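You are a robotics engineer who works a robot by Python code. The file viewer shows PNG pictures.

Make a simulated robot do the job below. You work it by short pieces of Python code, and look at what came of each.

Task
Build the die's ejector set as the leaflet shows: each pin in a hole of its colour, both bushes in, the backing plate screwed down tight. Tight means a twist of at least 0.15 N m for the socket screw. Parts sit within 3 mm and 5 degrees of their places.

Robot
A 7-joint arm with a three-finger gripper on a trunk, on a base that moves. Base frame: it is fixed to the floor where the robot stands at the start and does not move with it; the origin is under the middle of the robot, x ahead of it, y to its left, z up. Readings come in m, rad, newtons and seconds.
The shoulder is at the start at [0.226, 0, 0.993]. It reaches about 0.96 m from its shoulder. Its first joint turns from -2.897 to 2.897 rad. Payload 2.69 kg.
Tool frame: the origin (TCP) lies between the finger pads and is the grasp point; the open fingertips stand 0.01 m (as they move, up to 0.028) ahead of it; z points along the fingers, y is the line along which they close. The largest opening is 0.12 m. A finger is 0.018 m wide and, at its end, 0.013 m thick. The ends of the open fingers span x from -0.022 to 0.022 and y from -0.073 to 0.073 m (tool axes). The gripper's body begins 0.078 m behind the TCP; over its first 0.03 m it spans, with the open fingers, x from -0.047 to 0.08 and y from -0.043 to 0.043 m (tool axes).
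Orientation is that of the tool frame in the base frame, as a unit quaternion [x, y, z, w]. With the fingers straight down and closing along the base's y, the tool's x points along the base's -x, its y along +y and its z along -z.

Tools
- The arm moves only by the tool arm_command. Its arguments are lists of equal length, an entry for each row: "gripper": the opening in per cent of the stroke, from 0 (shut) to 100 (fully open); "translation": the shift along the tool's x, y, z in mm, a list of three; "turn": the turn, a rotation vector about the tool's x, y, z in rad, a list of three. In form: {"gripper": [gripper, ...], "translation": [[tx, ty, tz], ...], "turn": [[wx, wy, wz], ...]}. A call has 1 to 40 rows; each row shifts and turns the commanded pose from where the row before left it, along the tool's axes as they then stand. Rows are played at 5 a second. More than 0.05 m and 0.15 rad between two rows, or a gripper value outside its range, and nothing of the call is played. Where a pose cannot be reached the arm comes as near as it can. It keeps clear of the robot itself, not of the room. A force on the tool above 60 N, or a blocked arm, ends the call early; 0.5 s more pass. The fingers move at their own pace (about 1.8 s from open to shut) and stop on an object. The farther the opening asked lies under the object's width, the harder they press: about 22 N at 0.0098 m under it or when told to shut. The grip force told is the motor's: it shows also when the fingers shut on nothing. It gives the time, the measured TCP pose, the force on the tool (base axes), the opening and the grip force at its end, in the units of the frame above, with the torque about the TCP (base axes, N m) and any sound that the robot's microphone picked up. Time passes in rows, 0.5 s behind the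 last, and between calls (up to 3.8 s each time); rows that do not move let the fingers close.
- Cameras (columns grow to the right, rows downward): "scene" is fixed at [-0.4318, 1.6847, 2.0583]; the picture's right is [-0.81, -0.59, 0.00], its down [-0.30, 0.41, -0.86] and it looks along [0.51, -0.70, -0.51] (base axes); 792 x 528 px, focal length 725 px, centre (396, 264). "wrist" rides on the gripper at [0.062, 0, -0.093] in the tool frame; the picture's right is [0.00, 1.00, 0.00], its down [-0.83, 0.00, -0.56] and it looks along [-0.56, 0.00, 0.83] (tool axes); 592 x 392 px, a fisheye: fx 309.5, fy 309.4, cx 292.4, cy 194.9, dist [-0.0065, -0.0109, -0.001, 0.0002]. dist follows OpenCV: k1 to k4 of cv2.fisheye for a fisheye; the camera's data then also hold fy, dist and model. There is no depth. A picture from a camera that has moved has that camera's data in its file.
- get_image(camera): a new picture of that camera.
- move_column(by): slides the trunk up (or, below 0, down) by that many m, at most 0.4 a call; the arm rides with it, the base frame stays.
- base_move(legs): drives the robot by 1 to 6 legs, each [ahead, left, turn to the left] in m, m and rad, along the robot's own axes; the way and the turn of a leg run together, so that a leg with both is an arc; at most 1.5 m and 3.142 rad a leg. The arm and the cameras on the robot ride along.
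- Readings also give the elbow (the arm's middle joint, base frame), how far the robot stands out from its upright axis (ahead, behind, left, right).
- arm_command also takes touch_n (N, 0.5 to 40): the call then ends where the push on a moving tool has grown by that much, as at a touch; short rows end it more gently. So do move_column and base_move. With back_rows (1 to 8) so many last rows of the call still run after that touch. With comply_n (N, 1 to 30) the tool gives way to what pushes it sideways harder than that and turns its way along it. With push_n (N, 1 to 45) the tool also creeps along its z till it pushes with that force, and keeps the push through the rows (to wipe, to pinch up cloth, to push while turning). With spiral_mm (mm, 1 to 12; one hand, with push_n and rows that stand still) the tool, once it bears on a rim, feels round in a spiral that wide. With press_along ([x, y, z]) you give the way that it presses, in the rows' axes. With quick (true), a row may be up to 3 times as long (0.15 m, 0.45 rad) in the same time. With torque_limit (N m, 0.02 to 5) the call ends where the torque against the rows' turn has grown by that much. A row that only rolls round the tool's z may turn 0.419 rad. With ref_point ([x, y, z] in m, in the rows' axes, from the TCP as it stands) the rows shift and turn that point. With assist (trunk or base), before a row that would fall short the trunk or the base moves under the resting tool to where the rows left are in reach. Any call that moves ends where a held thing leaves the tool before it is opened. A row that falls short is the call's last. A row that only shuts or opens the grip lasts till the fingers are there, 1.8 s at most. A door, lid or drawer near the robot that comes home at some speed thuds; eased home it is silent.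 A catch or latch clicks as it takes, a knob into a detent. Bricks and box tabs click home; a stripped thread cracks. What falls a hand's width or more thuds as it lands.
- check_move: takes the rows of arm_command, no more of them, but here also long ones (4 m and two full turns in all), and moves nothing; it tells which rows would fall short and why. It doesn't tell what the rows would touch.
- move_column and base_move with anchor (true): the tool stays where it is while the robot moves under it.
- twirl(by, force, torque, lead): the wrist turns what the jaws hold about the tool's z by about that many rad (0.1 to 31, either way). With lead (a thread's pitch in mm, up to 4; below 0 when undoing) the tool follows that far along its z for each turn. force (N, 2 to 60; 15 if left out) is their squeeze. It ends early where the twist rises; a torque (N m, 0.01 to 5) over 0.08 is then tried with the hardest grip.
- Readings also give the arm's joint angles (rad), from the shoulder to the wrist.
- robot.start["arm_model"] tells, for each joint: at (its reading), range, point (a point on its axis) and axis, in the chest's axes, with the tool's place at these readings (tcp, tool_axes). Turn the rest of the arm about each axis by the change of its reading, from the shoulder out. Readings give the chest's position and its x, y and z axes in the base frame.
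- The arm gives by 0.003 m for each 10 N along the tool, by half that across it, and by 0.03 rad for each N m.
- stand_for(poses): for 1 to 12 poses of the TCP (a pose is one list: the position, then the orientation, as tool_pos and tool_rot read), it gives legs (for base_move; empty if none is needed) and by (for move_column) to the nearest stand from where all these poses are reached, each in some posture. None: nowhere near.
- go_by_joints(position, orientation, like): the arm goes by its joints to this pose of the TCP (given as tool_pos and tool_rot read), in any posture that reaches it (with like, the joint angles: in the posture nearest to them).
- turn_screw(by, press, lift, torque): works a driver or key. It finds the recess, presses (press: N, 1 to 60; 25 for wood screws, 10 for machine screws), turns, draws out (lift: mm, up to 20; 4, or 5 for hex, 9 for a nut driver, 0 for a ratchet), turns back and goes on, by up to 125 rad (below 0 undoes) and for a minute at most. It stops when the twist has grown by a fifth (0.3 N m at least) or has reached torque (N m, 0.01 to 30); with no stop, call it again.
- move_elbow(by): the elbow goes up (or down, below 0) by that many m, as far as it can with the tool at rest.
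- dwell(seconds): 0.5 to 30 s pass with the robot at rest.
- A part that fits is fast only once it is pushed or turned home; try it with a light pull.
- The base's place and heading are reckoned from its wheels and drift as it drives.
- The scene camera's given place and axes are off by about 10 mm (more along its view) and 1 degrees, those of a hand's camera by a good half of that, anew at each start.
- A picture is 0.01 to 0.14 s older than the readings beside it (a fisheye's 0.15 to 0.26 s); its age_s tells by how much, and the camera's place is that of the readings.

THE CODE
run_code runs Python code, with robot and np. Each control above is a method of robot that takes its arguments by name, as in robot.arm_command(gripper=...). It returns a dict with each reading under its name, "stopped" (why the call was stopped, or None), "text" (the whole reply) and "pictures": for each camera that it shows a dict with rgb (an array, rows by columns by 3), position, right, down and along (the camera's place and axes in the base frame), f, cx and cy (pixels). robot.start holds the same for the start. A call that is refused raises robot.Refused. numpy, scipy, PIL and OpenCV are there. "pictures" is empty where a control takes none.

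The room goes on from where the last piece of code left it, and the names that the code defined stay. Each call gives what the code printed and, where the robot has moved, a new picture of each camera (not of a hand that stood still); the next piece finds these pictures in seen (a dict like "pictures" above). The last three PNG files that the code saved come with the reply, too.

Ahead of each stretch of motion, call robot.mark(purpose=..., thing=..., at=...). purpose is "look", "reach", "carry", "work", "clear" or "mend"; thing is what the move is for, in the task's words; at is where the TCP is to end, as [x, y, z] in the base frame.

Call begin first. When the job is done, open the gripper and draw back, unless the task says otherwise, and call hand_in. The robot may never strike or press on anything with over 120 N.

Request:
begin()

```text
The code runs in /workdir/runs/start0.
t: 0.0
tool_pos: [0.4761, -0.3513, 1.0006]
tool_rot: [0.0, 1.0, 0.0, 0.0]
contact_force: [-0.2, 0.3, 0.0]
moment: [-0.01, 0.03, -0.01]
width: 0.1201
grip_force: 0.0
joint angles: [1.943, 1.897, -1.166, 1.833, 2.007, -1.852, 0.019]
elbow: [0.1358, -0.3225, 1.1225]
trunk travel left (down, up): [-0.57, 0.043]
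robot x, y, heading: [0.0, 0.0009, -0.002]
stands out: [0.523, 0.306, 0.306, 0.432]
chest position: [0.1247, -0.0009, 0.9924]
chest axes: [[1.0, 0.0, 0.0], [0.0, 1.0, 0.0], [0.0, 0.0, 1.0]]
at 0 s; pictures: scene, wrist
```

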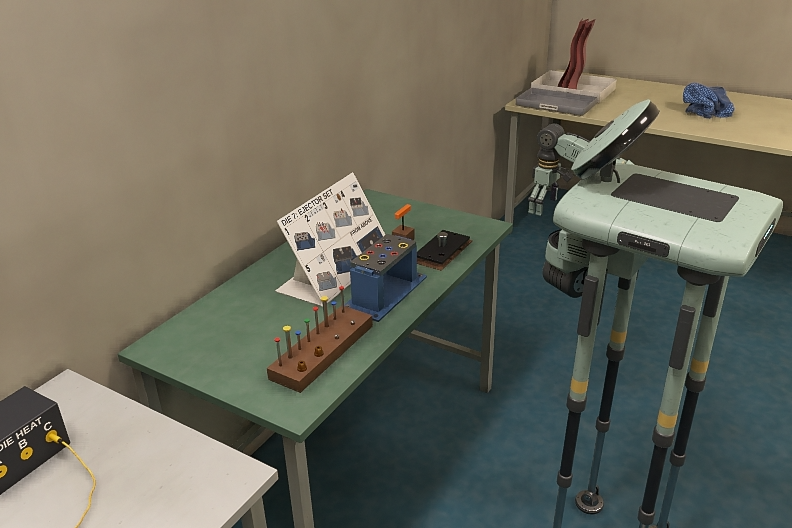

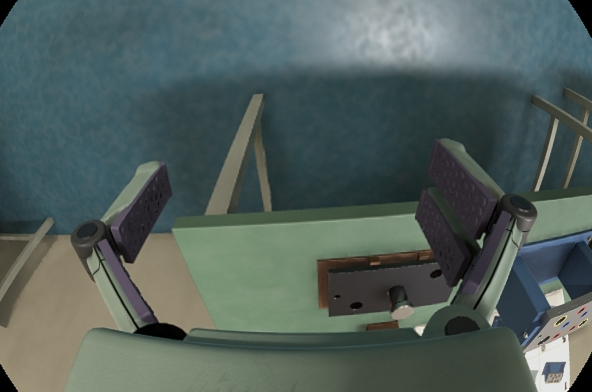

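```python
from PIL import Image
import cv2, json
s=robot.start
print(s.keys())
print(s['arm_model'])
for k,p in s['pictures'].items():
    print(k,{a:b for a,b in p.items() if a!='rgb'})
def crop(img,box,z,name):
    im=Image.fromarray(img).crop(box); im=im.resize((int(im.width*z),int(im.height*z)),Image.BICUBIC); im.save(name)
sc=s['pictures']['scene']['rgb']
crop(sc,(255,160,485,400),5,'a.png')
crop(sc,(270,165,400,310),8,'b.png')
crop(s['pictures']['wrist']['rgb'],(296,196,592,392),4,'c.png')
```

```text
dict_keys(['stopped', 'text', 't', 'tool_pos', 'tool_rot', 'contact_force', 'moment', 'width', 'grip_force', 'joint angles', 'elbow', 'trunk travel left (down, up)', 'robot x, y, heading', 'stands out', 'chest position', 'chest axes', 'pictures', 'arm_model'])
{'at': [1.94342, 1.89647, -1.16605, 1.8326, 2.00643, -1.85179, 0.0199], 'range': [[-2.86234, 2.86234], [-1.15192, 2.16421], [-2.56563, 2.56563], [0.03491, 2.56563], [-2.86234, 2.86234], [-2.00713, 2.00713], [-3.00197, 3.00197]], 'point': [[0.1, 0.0, 0.1], [0.1, 0.0, 0.0], [0.0628, -0.0953, 0.0346], [0.0077, -0.3253, 0.1283], [0.1148, -0.3553, 0.1746], [0.3499, -0.3507, 0.2426], [0.35, -0.3507, 0.1726]], 'axis': [[0.0, 0.0, -1.0], [-0.9314, 0.364, 0.0], [-0.3449, -0.8824, 0.3199], [-0.2597, 0.4173, 0.8709], [0.9605, 0.0185, 0.2776], [0.0192, -0.9998, 0.0002], [0.0003, -0.0002, -1.0]], 'slides': [False, False, False, False, False, False, False], 'tcp': [0.35, -0.3508, 0.0072], 'tool_axes': [[-1.0, 0.0007, -0.0003], [0.0007, 1.0, -0.0002], [0.0003, -0.0002, -1.0]]}
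scene {'position': array([-0.4318,  1.6847,  2.0583]), 'right': array([-0.8096, -0.587 ,  0.    ]), 'down': array([-0.2983,  0.4113, -0.8613]), 'along': array([ 0.5056, -0.6973, -0.5081]), 'f': 725.3, 'cx': 396.0, 'cy': 264.0, 'age_s': 0.073}
wrist {'position': array([ 0.4154, -0.3523,  1.0922]), 'right': array([-3.9e-03,  1.0e+00, -6.0e-04]), 'down': array([0.8311, 0.0035, 0.5561]), 'along': array([ 0.5561,  0.0016, -0.8311]), 'f': 309.5, 'cx': 292.4, 'cy': 194.9, 'fy': 309.4, 'dist': array([-0.0065, -0.0109, -0.001 ,  0.0002]), 'model': 'fisheye', 'age_s': 0.208}
at 0 s; pictures: a.png, b.png, c.png
```

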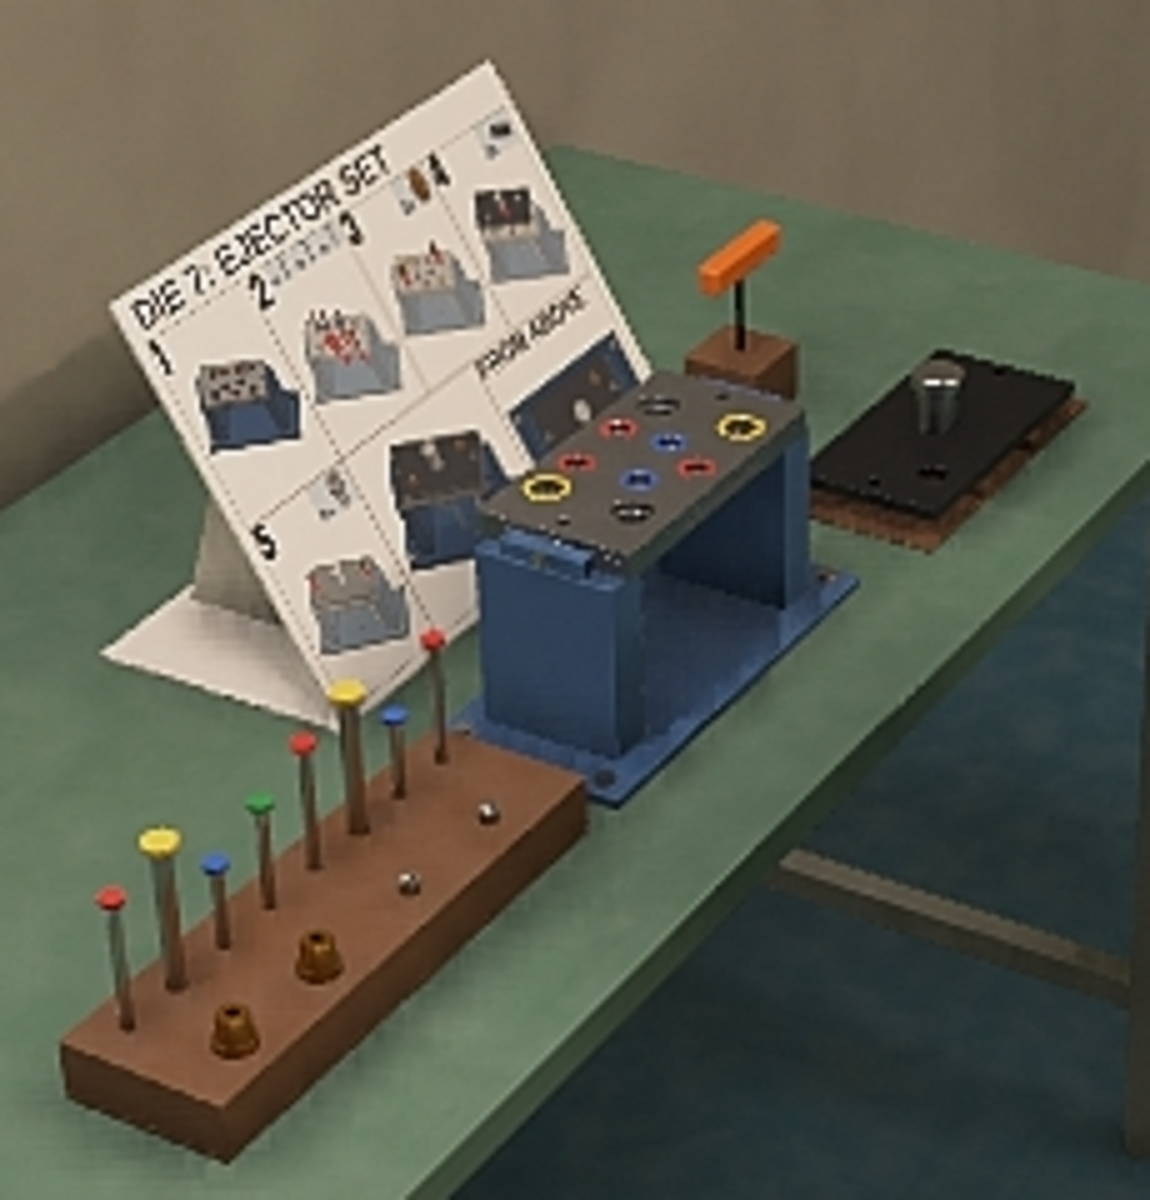

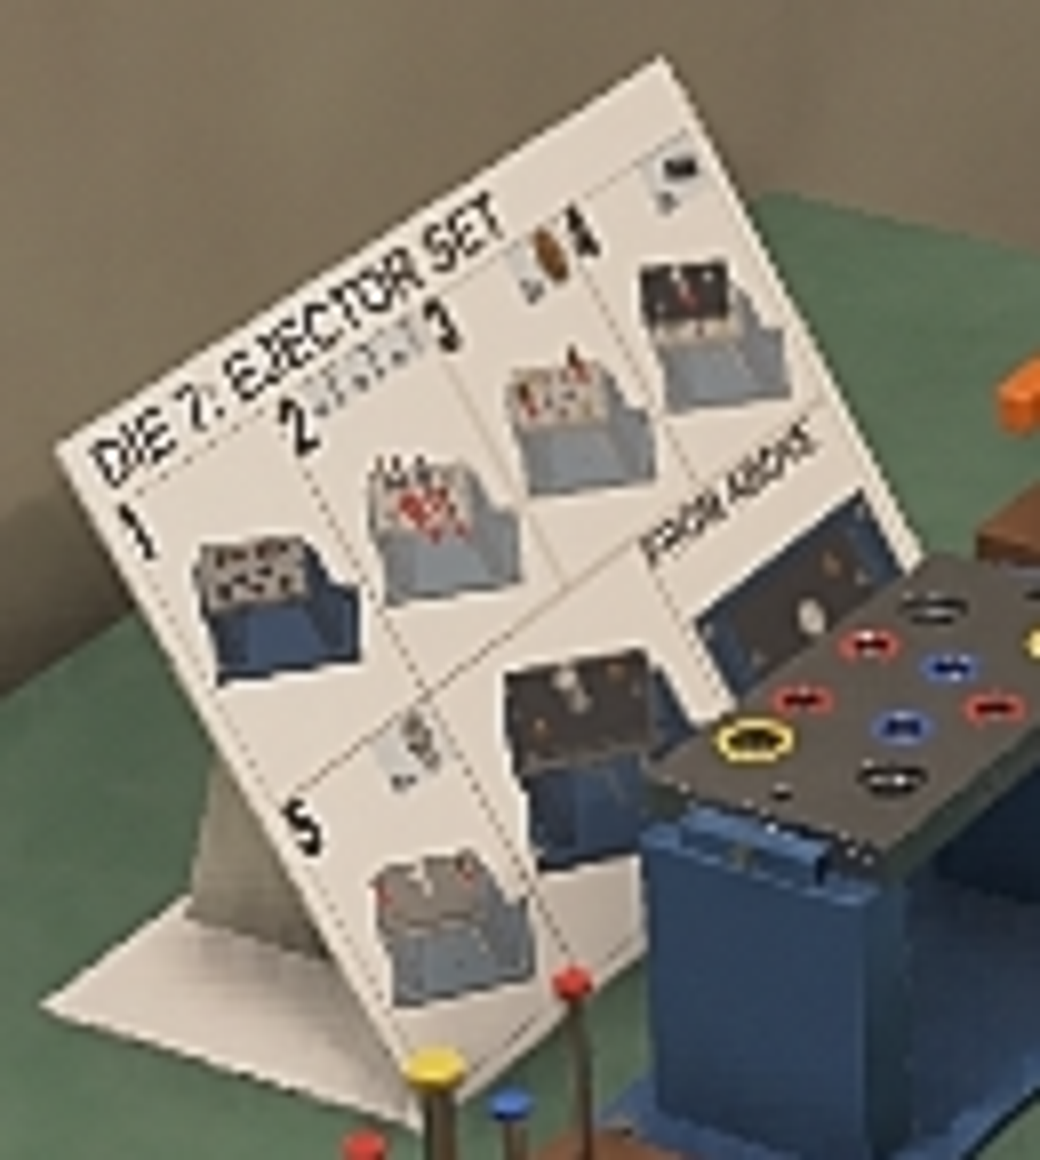

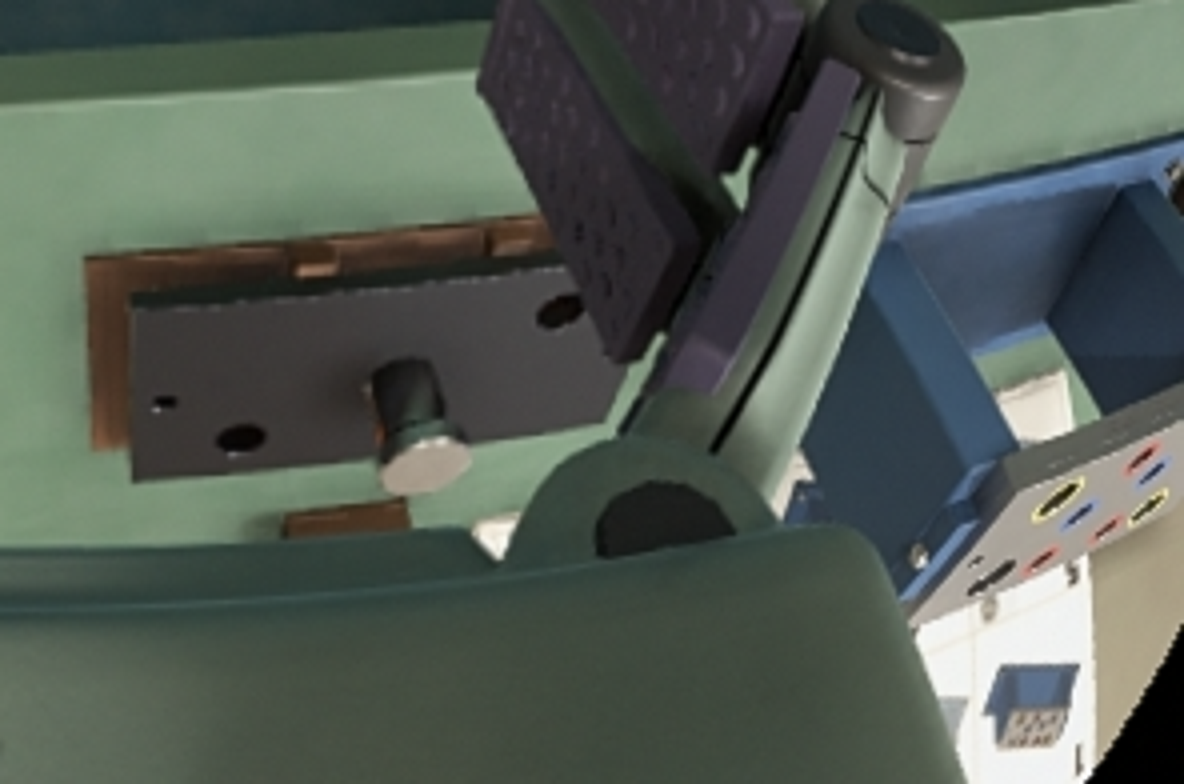

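```python
from scipy.spatial.transform import Rotation as Rot
from scipy.optimize import least_squares
np.set_printoptions(precision=4,suppress=True,linewidth=150)
def camR(p): return np.array([p['right'],p['down'],p['along']]).T
def ray_c(p,u,v):
    if p.get('model')=='fisheye':
        x=(u-p['cx'])/p['f']; y=(v-p['cy'])/p['fy']; rd=np.hypot(x,y); k=p['dist']; th=rd
        for _ in range(30):
            th=rd/(1+k[0]*th**2+k[1]*th**4+k[2]*th**6+k[3]*th**8)
        d=np.array([np.sin(th)*x/max(rd,1e-9),np.sin(th)*y/max(rd,1e-9),np.cos(th)])
    else:
        d=np.array([(u-p['cx'])/p['f'],(v-p['cy'])/p['f'],1.]); d/=np.linalg.norm(d)
    return d
def ray(p,u,v):
    d=camR(p)@ray_c(p,u,v); return np.array(p['position']),d/np.linalg.norm(d)
def proj_c(p,c):
    c=np.atleast_2d(c)
    if p.get('model')=='fisheye':
        r=np.hypot(c[:,0],c[:,1]); th=np.arctan2(r,c[:,2]); k=p['dist']
        rd=th*(1+k[0]*th**2+k[1]*th**4+k[2]*th**6+k[3]*th**8); r=np.maximum(r,1e-12)
        o=np.stack([p['cx']+p['f']*rd*c[:,0]/r,p['cy']+p['fy']*rd*c[:,1]/r],1)
    else: o=np.stack([p['cx']+p['f']*c[:,0]/c[:,2],p['cy']+p['f']*c[:,1]/c[:,2]],1)
    return o
def proj(p,P):
    P=np.array(P,float); o=proj_c(p,(np.atleast_2d(P)-p['position'])@camR(p))
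    return o[0] if P.ndim==1 else o
def onz(p,u,v,z):
    o,d=ray(p,u,v); return o+d*(z-o[2])/d[2]
def tri(obs):
    A=np.zeros((3,3));b=np.zeros(3)
    for p,u,v in obs:
        o,d=ray(p,u,v); M=np.eye(3)-np.outer(d,d); A+=M;b+=M@o
    X=np.linalg.solve(A,b); return X,[proj(p,X)-[u,v] for p,u,v in obs]
S0=s['pictures']['scene'];W0=s['pictures']['wrist']
A=lambda x,y:(255+x/5-.5,160+y/5-.5)
C=lambda x,y:(296+x/4-.5,196+y/4-.5)
for n,a,c in [('knob',(938,374),(427,463)),('ph1',(932,472),(560,311)),('pc',(1075,382),(133,307)),('pc2',(940,350),(133,482)),('y1',(741,427),(1058,498)),('y2',(546,487),(1148,507)),('r',(696,467),(1143,458)),('bush',(658,405),(992,577))]:
    print(n,tri([(S0,*A(*a)),(W0,*C(*c))]))
print('tablecorner',tri([(S0,512,224),(W0,172,229)]))
ims=[robot.get_image(camera='scene') for i in range(12)]
print(ims[0].keys(), ims[-1].get('t'))
avg=np.mean([i['pictures']['scene']['rgb'].astype(float) for i in ims],0).astype(np.uint8)
crop(avg,(260,275,380,395),9,'a.png')
crop(avg,(340,195,480,295),9,'b.png')
```

```text
knob (array([ 0.7437, -0.2073,  0.87  ]), [array([-0.3022, -0.6506]), array([ 0.1698, -1.8571])])
ph1 (array([ 0.7146, -0.154 ,  0.8287]), [array([-0.7894, -1.3118]), array([ 0.1359, -3.7705])])
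pc (array([ 0.6926, -0.3071,  0.8381]), [array([-0.6449, -1.0741]), array([ 0.2261, -3.6369])])
pc2 (array([ 0.7986, -0.2973,  0.8337]), [array([-0.2917, -0.696 ]), array([ 0.2393, -1.8021])])
y1 (array([0.7323, 0.0445, 0.9446]), [array([-0.2812, -0.6723]), array([ 0.101, -1.513])])
y2 (array([0.7879, 0.1738, 0.9424]), [array([-0.2841, -0.7149]), array([ 0.0865, -1.2639])])
r (array([0.7263, 0.1015, 0.9442]), [array([-0.3579, -0.8153]), array([ 0.093 , -1.7169])])
bush (array([0.7912, 0.0527, 0.9442]), [array([-0.1515, -0.4058]), array([ 0.0757, -0.8264])])
tablecorner (array([ 0.6226, -0.4865,  0.8356]), [array([-1.5919, -1.9701]), array([ 0.1696, -8.2683])])
dict_keys(['stopped', 'text', 'taken', 'pictures']) None
at 0 s; pictures: a.png, b.png
```

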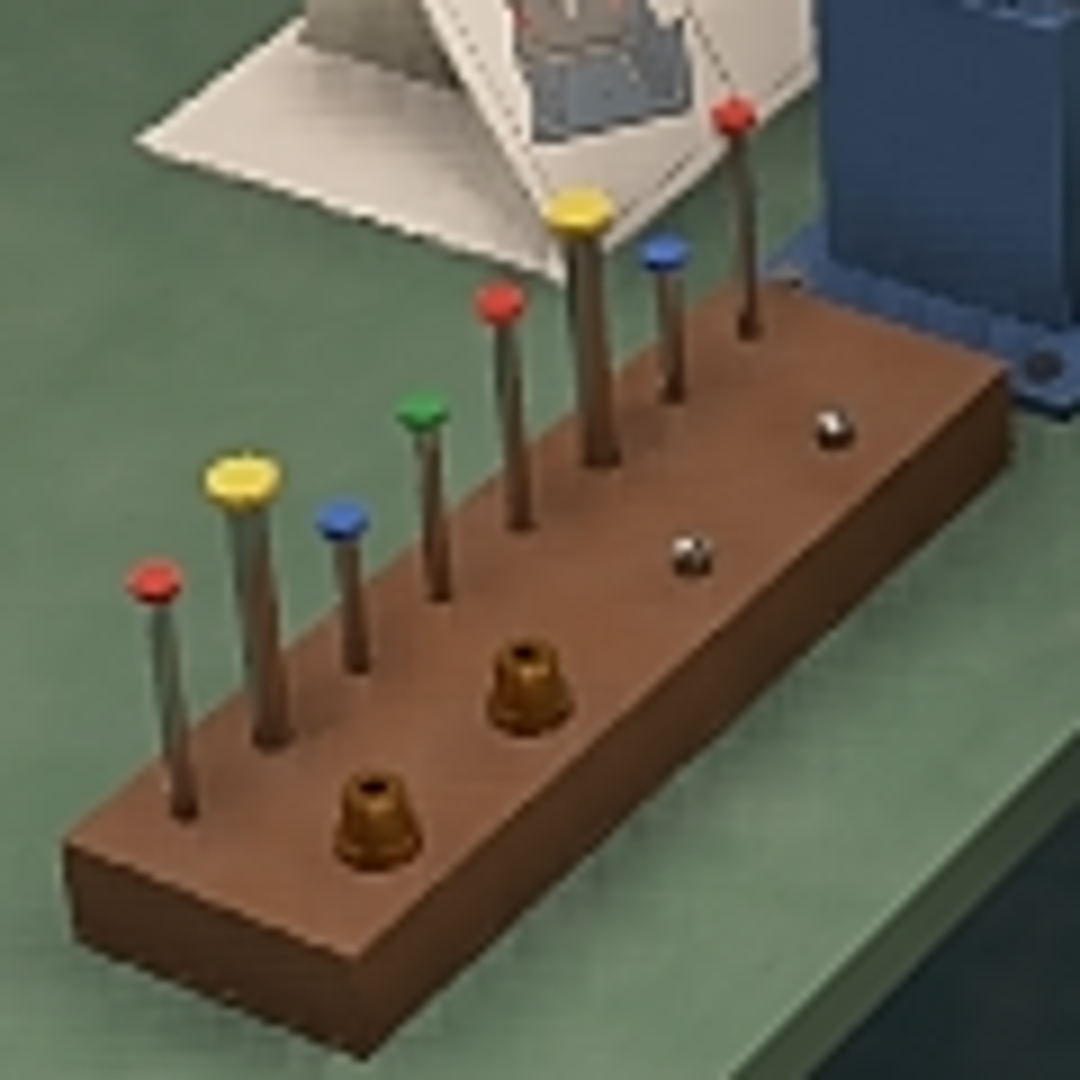

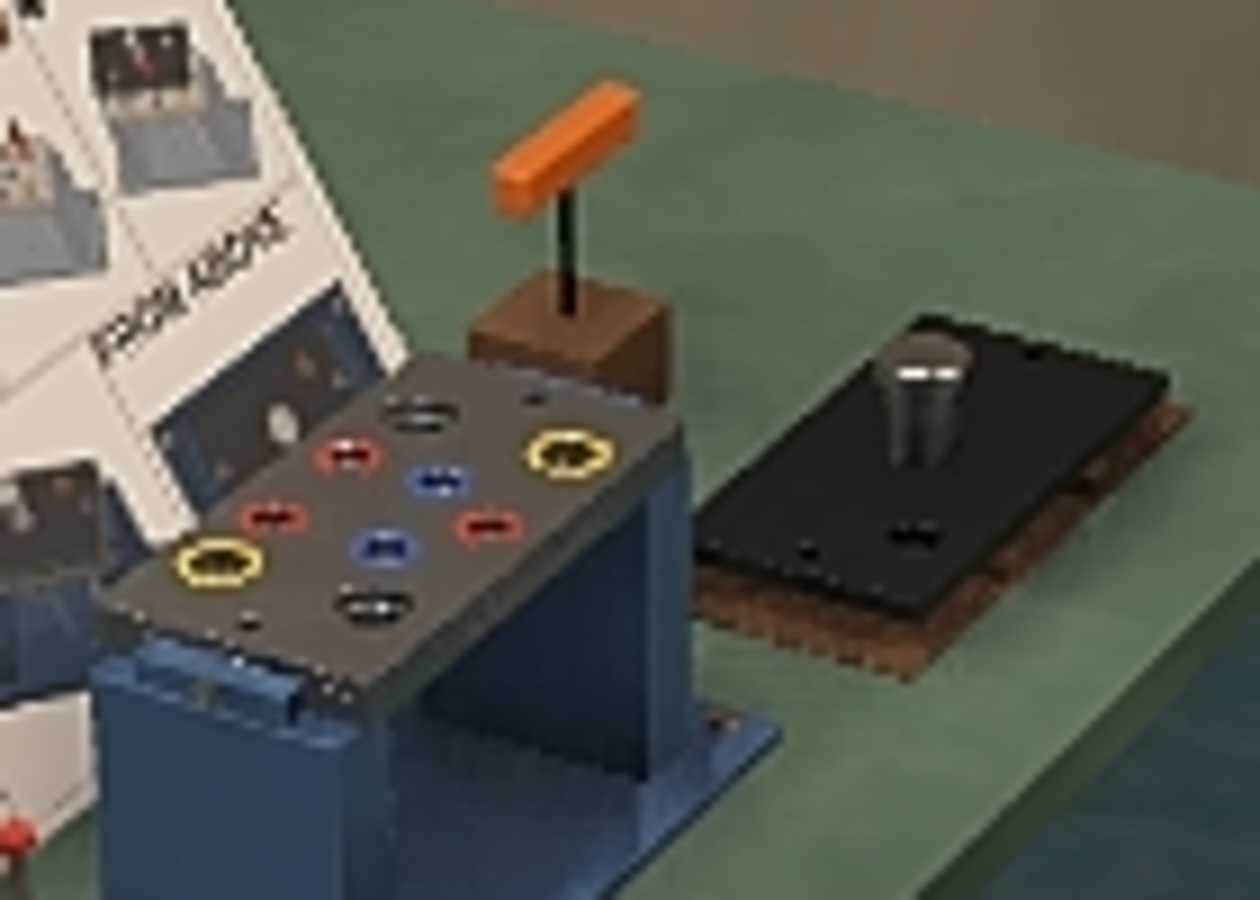

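```python
A2=lambda x,y:(260+x/9-.5,275+y/9-.5)
B2=lambda x,y:(340+x/9-.5,195+y/9-.5)
print(tri([(S0,*B2(1195,410)),(W0,*C(85,257))]))
def height(p,base,u,v):
    o,d=ray(p,u,v); t=np.dot(base[:2]-o[:2],d[:2])/np.dot(d[:2],d[:2]); return (o+t*d)
zr=0.845
for n,b,t in [('r',(184,815),(155,580)),('y',(272,738),(242,478)),('b',(358,667),(342,518)),('g',(439,596),(422,410)),('r',(521,524),(499,299)),('y',(601,459),(579,208)),('b',(675,397),(663,250)),('r',(750,333),(734,115))]:
    B=onz(S0,*A2(*b),zr); print(n,B,height(S0,B,*A2(*t)))
for n,b in [('bush',(378,845)),('bush',(531,712)),('screw',(692,563)),('screw',(835,437)),('c',(65,845)),('c',(355,955)),('c',(1012,370))]:
    print(n,onz(S0,*A2(*b),zr))
B=onz(S0,*A2(355,955),zr);print(height(S0,B,*A2(362,1058)))
B=onz(S0,*B2(568,313),0.855);print('key',B,height(S0,B,*B2(566,135)))
print('leaflet',onz(S0,*A(340,728),0.815),onz(S0,*A(103,655),0.815))
for z in (0.98,1.0,1.02,1.04): print(onz(S0,*A(108,303),z),onz(S0,*A(490,60),z))
crop(W0['rgb'],(0,0,592,392),2.5,'a.png')
def Rz(yaw): return Rot.from_euler('z',yaw)*Rot.from_quat([0,1,0,0])
for yaw in (0,np.pi/2,-np.pi/2):
    q=list(Rz(yaw).as_quat())
    poses=[[0.8,0.62,0.92]+q,[0.8,0.62,1.08]+q,[0.72,0.6,0.86]+q,[0.76,0.1,1.08]+q,[0.72,0.1,0.96]+q,[0.745,-0.21,0.86]+q,[0.87,-0.16,0.92]+q,[0.87,-0.16,1.08]+q]
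    print(yaw,robot.stand_for(poses=poses)['text'])
```

```text
(array([ 0.6891, -0.3207,  0.8177]), [array([-0.9178, -1.4051]), array([ 0.2201, -4.7729])])
r [0.7148 0.6299 0.845 ] [0.7157 0.6309 0.9312]
y [0.7191 0.5875 0.845 ] [0.7203 0.5887 0.941 ]
b [0.7221 0.5462 0.845 ] [0.7228 0.547  0.9011]
g [0.7263 0.5046 0.845 ] [0.7269 0.5052 0.9153]
r [0.7308 0.4611 0.845 ] [0.7323 0.4625 0.9306]
y [0.7335 0.4195 0.845 ] [0.7351 0.421  0.941 ]
b [0.7367 0.3791 0.845 ] [0.7377 0.38   0.9022]
r [0.7405 0.3364 0.845 ] [0.742  0.3377 0.9301]
bush [0.6588 0.6066 0.845 ]
bush [0.6645 0.5321 0.845 ]
screw [0.6739 0.4453 0.845 ]
screw [0.6805 0.3661 0.845 ]
c [0.7333 0.6606 0.845 ]
c [0.6303 0.6477 0.845 ]
c [0.6576 0.3027 0.845 ]
[0.6306 0.6481 0.8067]
key [ 0.8891 -0.1771  0.855 ] [ 0.89   -0.1764  0.9331]
leaflet [0.8424 0.3128 0.815 ] [1.0191 0.338  0.815 ]
[1.1231 0.2063 0.98  ] [ 1.1716 -0.25    0.98  ]
[1.0942 0.2337 1.    ] [ 1.1419 -0.2141  1.    ]
[1.0654 0.2611 1.02  ] [ 1.1121 -0.1782  1.02  ]
[1.0366 0.2886 1.04  ] [ 1.0824 -0.1423  1.04  ]
0 legs: [[0.3, 0.225, 0.0]]
by: 0.0
1.5707963267948966 legs: [[0.3, 0.225, 0.0]]
by: 0.0
-1.5707963267948966 legs: [[0.45, 0.3, 0.0]]
by: 0.0
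at 0 s; pictures: scene, wrist, a.png
```

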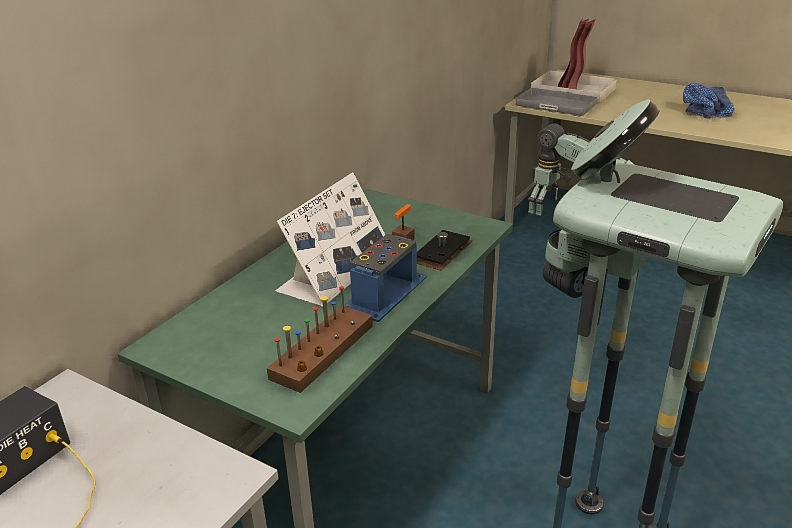

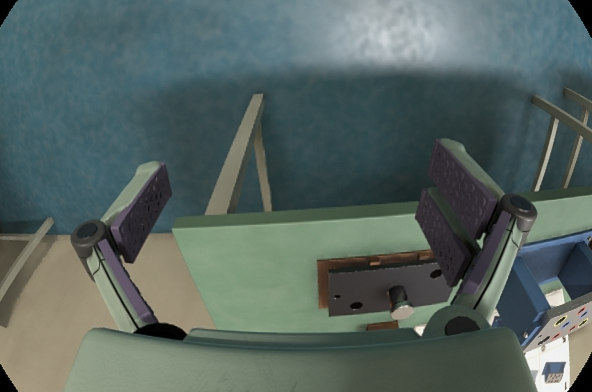

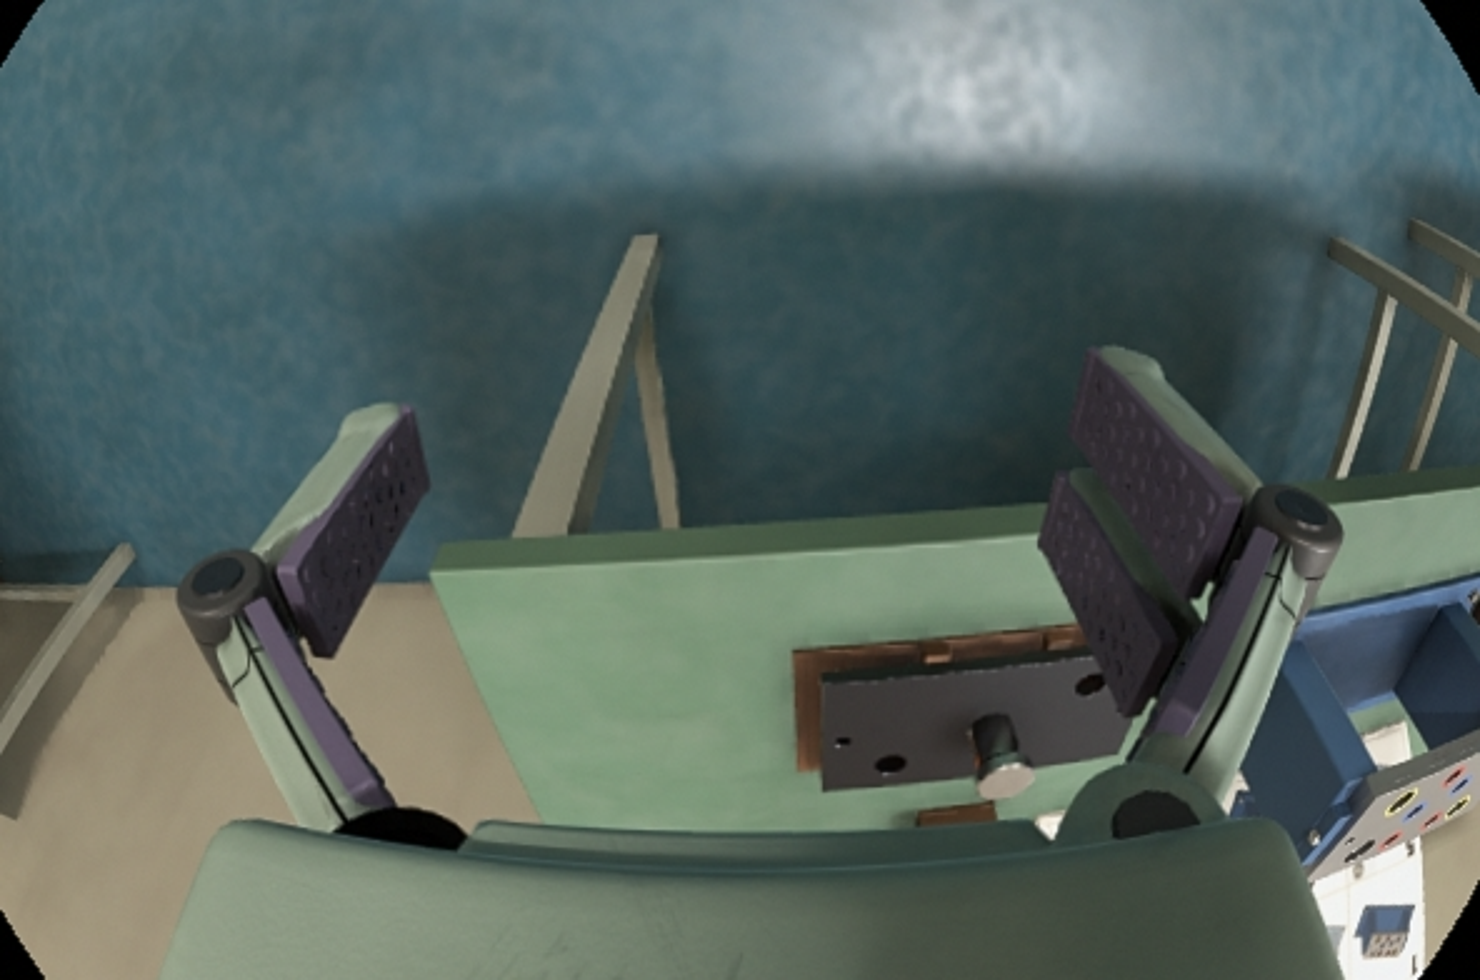

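```python
AM=s['arm_model']
q0=np.array(AM['at']);PT=np.array(AM['point']);AX=np.array(AM['axis']);RG=np.array(AM['range'])
def fk(q):
    R=np.eye(3);t=np.zeros(3);pts=[]
    for i in range(7):
        pts.append(R@PT[i]+t)
        Ri=Rot.from_rotvec(AX[i]/np.linalg.norm(AX[i])*(q[i]-q0[i])).as_matrix()
        t=t+R@(PT[i]-Ri@PT[i]);R=R@Ri
    return R@np.array(AM['tcp'])+t,R@np.array(AM['tool_axes']).T,np.array(pts)
q=list(Rz(np.radians(95)).as_quat())
PP=[[0.715,0.63,0.94],[0.715,0.63,1.0],[0.66,0.606,0.87],[0.68,0.366,0.87],[0.79,0.174,1.1],[0.73,0.044,1.1],[0.72,0.1,0.97],[0.745,-0.21,0.86],[0.89,-0.177,0.93],[0.89,-0.177,1.0]]
print(robot.stand_for(poses=[p+q for p in PP])['text'])
print(onz(S0,302,434,0.81),onz(S0,512,224,0.81),onz(S0,118,354,0.81))
for bx,by,bz in [(0.15,0.15,0),(0.2,0.17,0),(0.2,0.17,0.04)]:
    ch=np.array([0.1247+bx,by,0.9924+bz]);print(bx,by,bz)
    for p in PP:
        def f(qq):
            t,R,pts=fk(qq); m=np.minimum(qq-RG[:,0],RG[:,1]-qq)
            return np.r_[(t+ch-p)*100,Rot.from_matrix(R@Rot.from_quat(q).as_matrix().T).as_rotvec()*30,0.02*(qq-q0),np.maximum(0,0.2-m)*2]
        r=least_squares(f,q0); print(p,np.round(r.x,2),np.round(fk(r.x)[2][3]+ch,2),round(np.linalg.norm(r.fun[:6]),4))
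```

```text
legs: [[0.3, 0.15, 0.0]]
by: 0.0
[0.5187 0.7619 0.81  ] [ 0.6321 -0.521   0.81  ] [1.1492 0.8296 0.81  ]
0.15 0.15 0
[0.715, 0.63, 0.94] [-0.27  1.87 -1.46  1.3   1.83 -1.75 -0.05] [0.7  0.28 1.1 ] 0.0001
[0.715, 0.63, 1.0] [-0.31  1.97 -1.46  1.19  1.91 -1.82 -0.1 ] [0.68 0.28 1.14] 0.0016
[0.66, 0.606, 0.87] [ 1.67 -1.35  0.83  5.03  2.1  -2.15 -1.19] [0.38 0.5  0.89] 0.5943
[0.68, 0.366, 0.87] [ 0.54  1.85 -1.38  2.2   1.91 -1.56  0.03] [0.69 0.   1.1 ] 0.0
[0.79, 0.174, 1.1] [ 0.95  2.09 -1.08  1.66  2.18 -1.94 -0.7 ] [ 0.58 -0.08  1.19] 0.0247
[0.73, 0.044, 1.1] [ 1.39  2.08 -0.99  1.79  2.25 -1.94 -0.97] [ 0.46 -0.14  1.19] 0.0233
[0.72, 0.1, 0.97] [ 1.29  1.84 -1.09  2.14  2.07 -1.81 -0.68] [ 0.5  -0.17  1.1 ] 0.0
[0.745, -0.21, 0.86] [ 1.63  1.68 -1.4   1.71  1.7  -1.72 -1.56] [ 0.39 -0.21  1.04] 0.0
[0.89, -0.177, 0.93] [ 1.18  1.79 -1.4   1.2   1.72 -1.8  -1.61] [ 0.54 -0.16  1.08] 0.0001
[0.89, -0.177, 1.0] [ 1.14  1.97 -1.5   1.06  1.9  -1.82 -1.68] [ 0.54 -0.14  1.14] 0.0021
0.2 0.17 0
[0.715, 0.63, 0.94] [-0.21  1.9  -1.44  1.5   1.9  -1.71  0.1 ] [0.75 0.28 1.11] 0.0
[0.715, 0.63, 1.0] [-0.24  1.97 -1.38  1.4   1.94 -1.81  0.07] [0.74 0.28 1.14] 0.0006
[0.66, 0.606, 0.87] [ 1.51 -1.35  0.91  4.87  1.96 -2.15 -1.24] [0.38 0.51 0.89] 0.5162
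[0.68, 0.366, 0.87] [ 0.6   1.9  -1.33  2.36  1.97 -1.5   0.12] [0.72 0.01 1.12] 0.0
[0.79, 0.174, 1.1] [ 1.1   2.08 -0.98  1.81  2.25 -1.93 -0.66] [ 0.59 -0.09  1.19] 0.0232
[0.73, 0.044, 1.1] [ 1.57  2.08 -0.91  1.9   2.32 -1.93 -1.01] [ 0.45 -0.13  1.19] 0.0221
[0.72, 0.1, 0.97] [ 1.44  1.83 -1.01  2.26  2.14 -1.81 -0.7 ] [ 0.5  -0.17  1.1 ] 0.0
[0.745, -0.21, 0.86] [ 1.77  1.66 -1.38  1.78  1.7  -1.74 -1.62] [ 0.39 -0.19  1.03] 0.0
[0.89, -0.177, 0.93] [ 1.34  1.78 -1.37  1.35  1.74 -1.81 -1.6 ] [ 0.54 -0.16  1.08] 0.0
[0.89, -0.177, 1.0] [ 1.31  1.97 -1.44  1.23  1.92 -1.81 -1.67] [ 0.54 -0.14  1.14] 0.0014
0.2 0.17 0.04
[0.715, 0.63, 0.94] [-0.2   1.84 -1.47  1.56  1.84 -1.67  0.13] [0.76 0.27 1.13] 0.0
[0.715, 0.63, 1.0] [-0.22  1.93 -1.43  1.47  1.92 -1.73  0.09] [0.74 0.28 1.16] 0.0
[0.66, 0.606, 0.87] [ 1.49 -1.27  0.95  4.84  2.01 -2.1  -1.23] [0.37 0.5  0.91] 0.5004
[0.68, 0.366, 0.87] [ 0.57  1.79 -1.41  2.39  1.83 -1.52  0.17] [0.74 0.01 1.12] 0.0037
[0.79, 0.174, 1.1] [ 1.11  2.03 -1.02  1.91  2.21 -1.87 -0.63] [ 0.59 -0.1   1.21] 0.0119
[0.73, 0.044, 1.1] [ 1.58  2.02 -0.95  2.    2.27 -1.87 -0.98] [ 0.45 -0.15  1.21] 0.0109
[0.72, 0.1, 0.97] [ 1.44  1.75 -1.08  2.33  2.05 -1.78 -0.67] [ 0.5  -0.17  1.11] 0.0
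[0.745, -0.21, 0.86] [ 1.78  1.63 -1.46  1.81  1.66 -1.67 -1.62] [ 0.39 -0.19  1.06] 0.0
[0.89, -0.177, 0.93] [ 1.35  1.73 -1.41  1.4   1.71 -1.75 -1.58] [ 0.54 -0.17  1.1 ] 0.0
[0.89, -0.177, 1.0] [ 1.33  1.87 -1.4   1.31  1.82 -1.81 -1.63] [ 0.54 -0.15  1.14] 0.0001
at 0 s; pictures: scene, wrist
```

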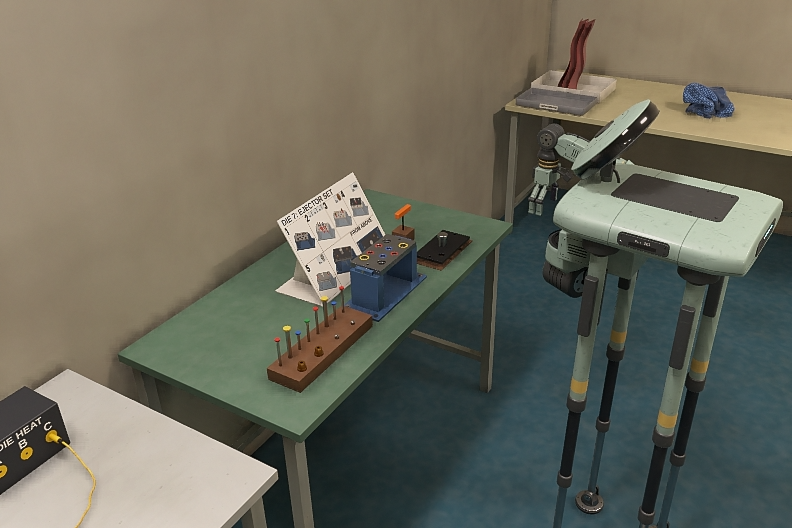

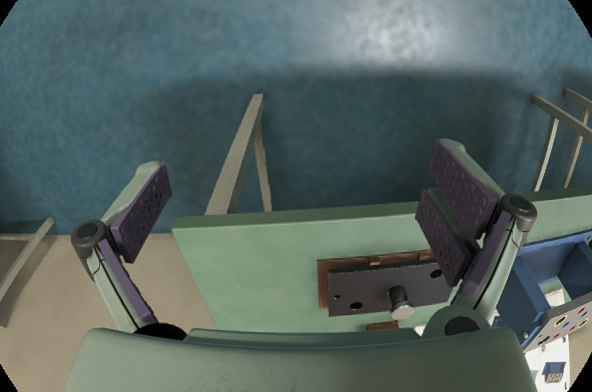

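```python
def rows_from(P0,R0,poses):
    T=[];W=[];P=np.array(P0);R=R0
    for Pn,Rn in poses:
        T.append([float(x) for x in R.inv().apply(np.array(Pn)-P)*1000]);W.append([float(x) for x in (R.inv()*Rn).as_rotvec()]);P=np.array(Pn);R=Rn
    return T,W
Rw=Rz(np.radians(95))
for sh in ([0.2,0.17,0.0],[0.2,0.17,0.04],[0.17,0.17,0.04]):
    sh=np.array(sh);print(sh)
    P0=np.array(s['tool_pos']);R0=Rz(0)
    path=[([0.68,0.1,1.06],Rz(0)),([0.72,0.42,1.0],Rw),([0.715,0.63,0.95],Rw),([0.715,0.63,1.02],Rw),([0.79,0.174,1.1],Rw),([0.73,0.044,1.1],Rw),([0.73,0.044,0.97],Rw),([0.68,0.366,0.97],Rw),([0.68,0.366,0.87],Rw),([0.66,0.606,0.87],Rw),([0.73,0.1,1.0],Rw),([0.745,-0.21,0.87],Rw),([0.89,-0.177,0.93],Rw),([0.89,-0.177,1.02],Rw)]
    T,W=rows_from(P0,R0,[(np.array(p)-sh,r) for p,r in path])
    try: print(robot.check_move(gripper=[30]*len(T),translation=T,turn=W)['text'])
    except robot.Refused as e: print(e)
    print([robot.stand_for(poses=[list(np.array(p)-sh)+q])['text'] for p in PP])
```

```text
[0.2  0.17 0.  ]
would fall short: row 6 (row 6: the arm would meet the robot's body; short by 0.031 m and 0.0 rad; another posture of the arm reaches the last pose; with assist the robot looks for a place from which the rows are in reach)
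['legs: []\nby: 0.0', 'legs: [[0.0, 0.075, 0.0]]\nby: 0.0', 'legs: []\nby: 0.0', 'legs: []\nby: 0.0', 'legs: []\nby: 0.0', 'legs: []\nby: 0.0', 'legs: []\nby: 0.0', 'legs: []\nby: 0.0', 'legs: [[0.075, 0.0, 0.0]]\nby: 0.0', 'legs: [[0.075, 0.0, 0.0]]\nby: 0.0']
[0.2  0.17 0.04]
every row is in reach
['legs: []\nby: 0.0', 'legs: []\nby: 0.0', 'legs: []\nby: 0.0', 'legs: []\nby: 0.0', 'legs: []\nby: 0.0', 'legs: []\nby: 0.0', 'legs: []\nby: 0.0', 'legs: []\nby: 0.0', 'legs: [[0.075, 0.0, 0.0]]\nby: 0.0', 'legs: [[0.075, 0.0, 0.0]]\nby: 0.0']
[0.17 0.17 0.04]
every row is in reach
['legs: []\nby: 0.0', 'legs: [[0.075, 0.0, 0.0]]\nby: 0.0', 'legs: []\nby: 0.0', 'legs: []\nby: 0.0', 'legs: []\nby: 0.0', 'legs: []\nby: 0.0', 'legs: []\nby: 0.0', 'legs: []\nby: 0.0', 'legs: [[0.075, 0.0, 0.0]]\nby: 0.0', 'legs: [[0.075, 0.0, 0.0]]\nby: 0.0']
at 0 s; pictures: scene, wrist
```

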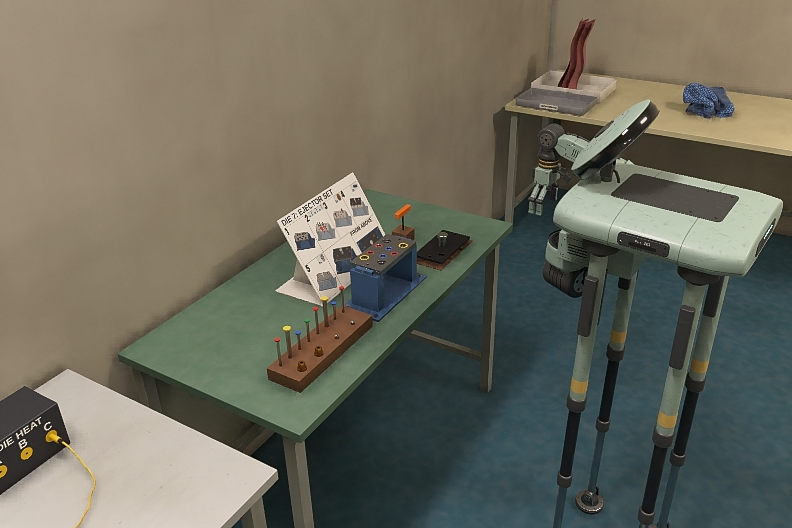

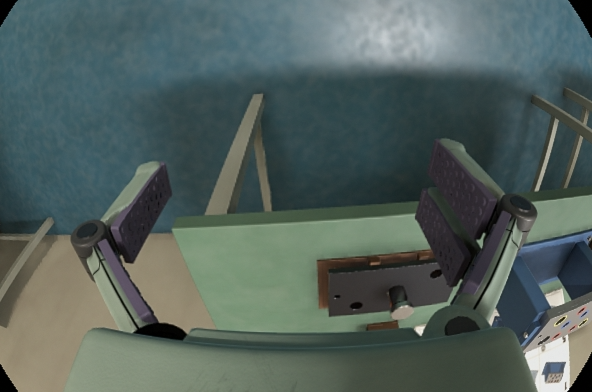

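```python
LOG=[];VIEWS={}
def show(r):
    R=Rot.from_quat(r['tool_rot']);z=R.apply([0,0,1]);x=R.apply([-1,0,0])
    print('t',r['t'],'pos',r['tool_pos'],'yaw %.2f'%np.degrees(np.arctan2(x[1],x[0])),'lean',np.round(z[:2],4),'F',r['contact_force'],'M',r['moment'],'w',r['width'],'gf',r['grip_force'],'stop',r['stopped'])
    ex=[l for l in r['text'].split('\n') if l.split(':')[0] not in ('t','tool_pos','tool_rot','contact_force','moment','width','grip_force','joint angles','elbow','trunk travel left (down, up)','robot x, y, heading','stands out','chest position','chest axes')]
    if ex: print('   ',ex)
def snap(name,n=6):
    ps=[robot.get_image(camera='wrist')['pictures']['wrist'] for i in range(n)]
    p=dict(ps[-1]);p['rgb']=np.mean([x['rgb'].astype(float) for x in ps],0).round().astype(np.uint8)
    p['tp']=np.array(LOG[-1]['tool_pos']);p['tr']=np.array(LOG[-1]['tool_rot']);p['q']=np.array(LOG[-1]['joint angles']);p['w']=LOG[-1]['width']
    VIEWS[name]=p
    R=Rot.from_quat(p['tr']);print(name,'cam in tool',R.inv().apply(p['position']-p['tp']),Rot.from_matrix(R.inv().as_matrix()@camR(p)).as_rotvec(),'spread',np.ptp([x['position'] for x in ps],axis=0))
    return p
robot.mark(purpose='reach',thing='ejector pins on the table',at=[0.656,-0.181,1.04])
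r=robot.move_column(by=0.04);LOG.append(r);show(r)
r=robot.base_move(legs=[[0.18,0.17,0]]);LOG.append(r);print(r['text'])
p=snap('v0');crop(p['rgb'],(0,0,592,392),2.5,'a.png')
```

```text
t 0.9 pos [0.4761, -0.3503, 1.0404] yaw 0.00 lean [0. 0.] F [-0.4, -0.2, 0.7] M [0.01, -0.02, -0.04] w 0.1201 gf 0.0 stop None
t: 3.1
tool_pos: [0.6567, -0.1833, 1.0404]
tool_rot: [-0.001, 1.0, 0.0, 0.0]
contact_force: [0.2, 0.2, 0.9]
moment: [0.02, -0.03, -0.01]
width: 0.1201
grip_force: 0.2
joint angles: [1.943, 1.894, -1.166, 1.833, 2.004, -1.854, 0.021]
elbow: [0.3151, -0.16, 1.1604]
trunk travel left (down, up): [-0.61, 0.003]
robot x, y, heading: [0.1787, 0.1636, 0.003]
stands out: [0.523, 0.306, 0.306, 0.432]
chest position: [0.3061, 0.1655, 1.0328]
chest axes: [[1.0, 0.0039, -0.0001], [-0.0039, 1.0, -0.0001], [0.0001, 0.0001, 1.0]]
v0 cam in tool [ 0.0601 -0.0007 -0.0922] [-0.4613 -0.4612  1.5148] spread [0. 0. 0.]
at 3 s; pictures: scene, wrist, a.png
```

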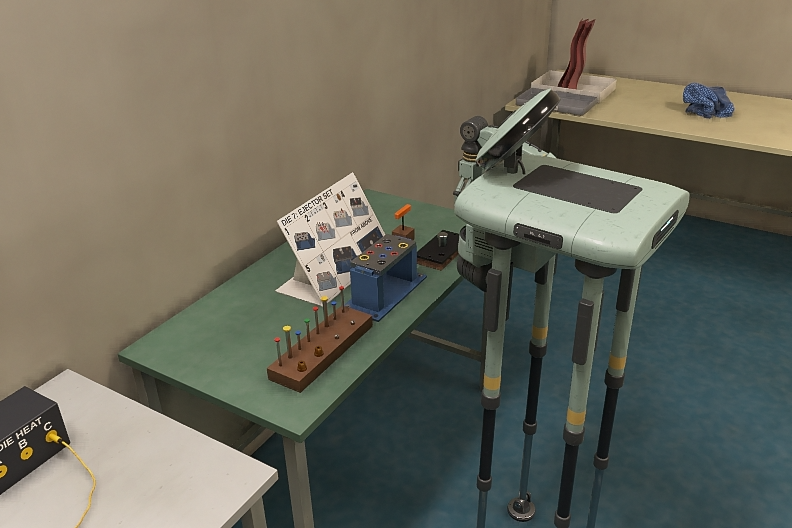

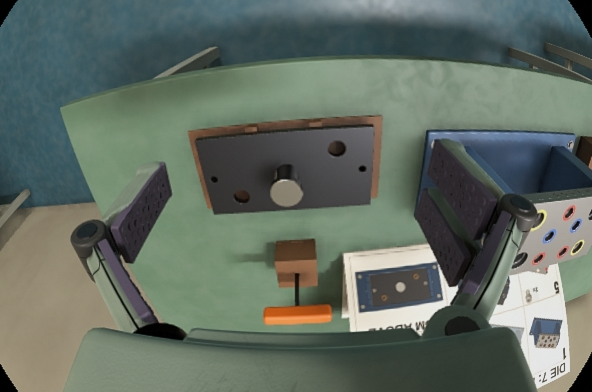

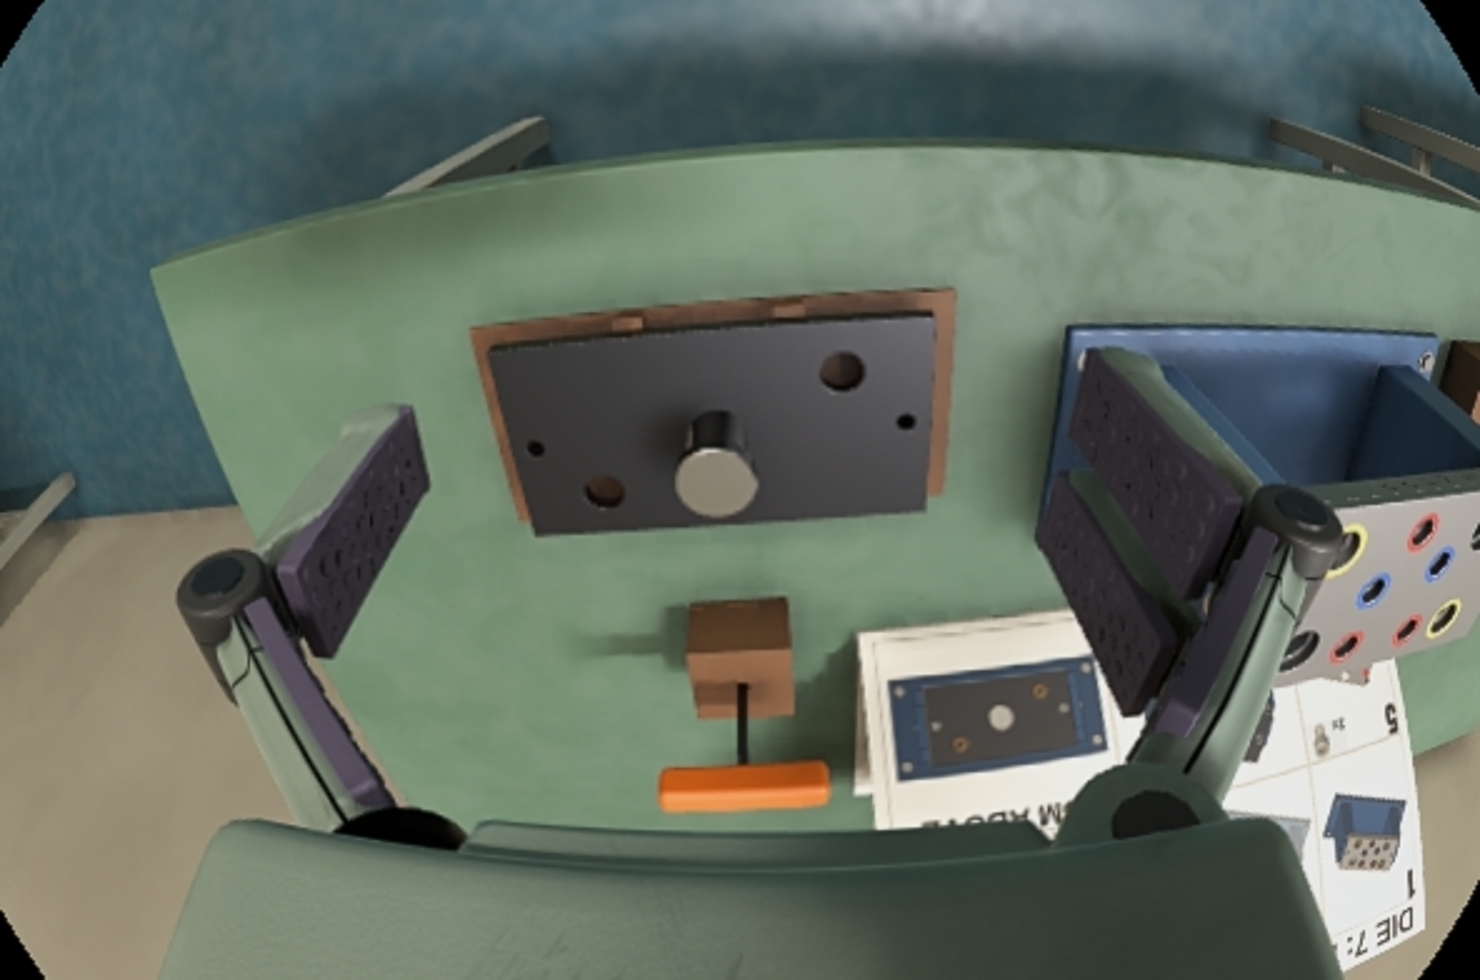

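```python
from scipy.spatial.transform import Slerp
CP=np.array(r['tool_pos']);CR=Rot.from_quat(r['tool_rot']);CG=100.
def plan(wps,vmax=0.04,acc=0.012,blend=0.04,wmax=0.13):
    # wps: list of (pos,Rot); rounded corners, eased speed; returns row poses
    Ps=[CP]+[np.array(w[0],float) for w in wps];Rs=[CR]+[w[1] for w in wps]
    k=vmax/wmax
    X=[np.r_[p,(R_*CR.inv()).as_rotvec()*k] for p,R_ in zip(Ps,Rs)]
    pts=[X[0]]
    for i in range(1,len(X)-1):
        a=X[i-1]-X[i];b=X[i+1]-X[i];la=np.linalg.norm(a);lb=np.linalg.norm(b)
        bl=blend[i-1] if np.ndim(blend) else blend
        da=min(bl,la*(0.95 if i==1 else 0.5));db=min(bl,lb*(0.95 if i==len(X)-2 else 0.5))
        A_=X[i]+a/max(la,1e-9)*da;B_=X[i]+b/max(lb,1e-9)*db
        for t in np.linspace(0,1,15): pts.append((1-t)**2*A_+2*t*(1-t)*X[i]+t*t*B_)
    pts.append(X[-1]);pts=np.array(pts)
    sl=np.r_[0,np.cumsum(np.linalg.norm(np.diff(pts,axis=0),axis=1))];L=sl[-1]
    n=1
    while True:
        i=np.arange(n);v=np.minimum(vmax,np.minimum((i+0.7)*acc,(n-i-0.5)*acc))
        if v.sum()>=L: break
        n+=1
    ss=np.cumsum(v)/v.sum()*L
    Y=np.stack([np.interp(ss,sl,pts[:,j]) for j in range(6)],1)
    return [(y[:3],Rot.from_rotvec(y[3:]/k)*CR) for y in Y]
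def play(poses,g=None,check=True,quiet=False,**kw):
    global CP,CR,CG
    T,W=rows_from(CP,CR,poses)
    G=[float(CG if g is None else g)]*len(T) if np.ndim(g)==0 else [float(x) for x in g]
    if check:
        c=robot.check_move(gripper=G,translation=T,turn=W)['text']
        if 'every row' not in c: raise RuntimeError(c)
    r=robot.arm_command(gripper=G,translation=T,turn=W,**kw);LOG.append(r)
    CG=G[-1]
    if r['stopped'] or 'push_n' in kw or 'comply_n' in kw:
        CP=np.array(r['tool_pos']);CR=Rot.from_quat(r['tool_rot'])
    else: CP,CR=np.array(poses[-1][0]),poses[-1][1]
    if not quiet: show(r);print('    meas-cmd mm',np.round((np.array(r['tool_pos'])-CP)*1000,2),'mrad',np.round((Rot.from_quat(r['tool_rot'])*CR.inv()).as_rotvec()*1000,1))
    return r
def go(wps,g=None,vmax=0.04,acc=0.012,blend=0.04,**kw): return play(plan(wps,vmax,acc,blend),g,**kw)
robot.mark(purpose='look',thing='leaflet and die, on the way to the pins',at=[0.73,0.05,1.065])
R1=Rot.from_euler('z',np.radians(12))*Rot.from_euler('y',np.radians(-17))*Rz(0)
r=go([([0.73,0.05,1.065],R1)])
print(r['joint angles'],r['chest position'])
p=snap('v1');crop(p['rgb'][::-1,::-1],(0,0,592,392),2.5,'a.png')
```

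```text
t 5.5 pos [0.7317, 0.0491, 1.0638] yaw 12.07 lean [0.284  0.0599] F [0.0, 0.1, -0.4] M [0.01, 0.03, 0.01] w 0.1201 gf 0.1 stop None
    ["joints allow a turn about the tool's z of: [0.175, -3.665]"]
    meas-cmd mm [ 1.7 -0.9 -1.2] mrad [-1.3  2.   1. ]
[1.714, 1.909, -0.916, 2.21, 2.114, -1.578, 0.482] [0.3063, 0.1658, 1.0332]
v1 cam in tool [ 0.0621 -0.0003 -0.0921] [-0.4613 -0.4598  1.5171] spread [0. 0. 0.]
at 6 s; pictures: scene, wrist, a.png
```

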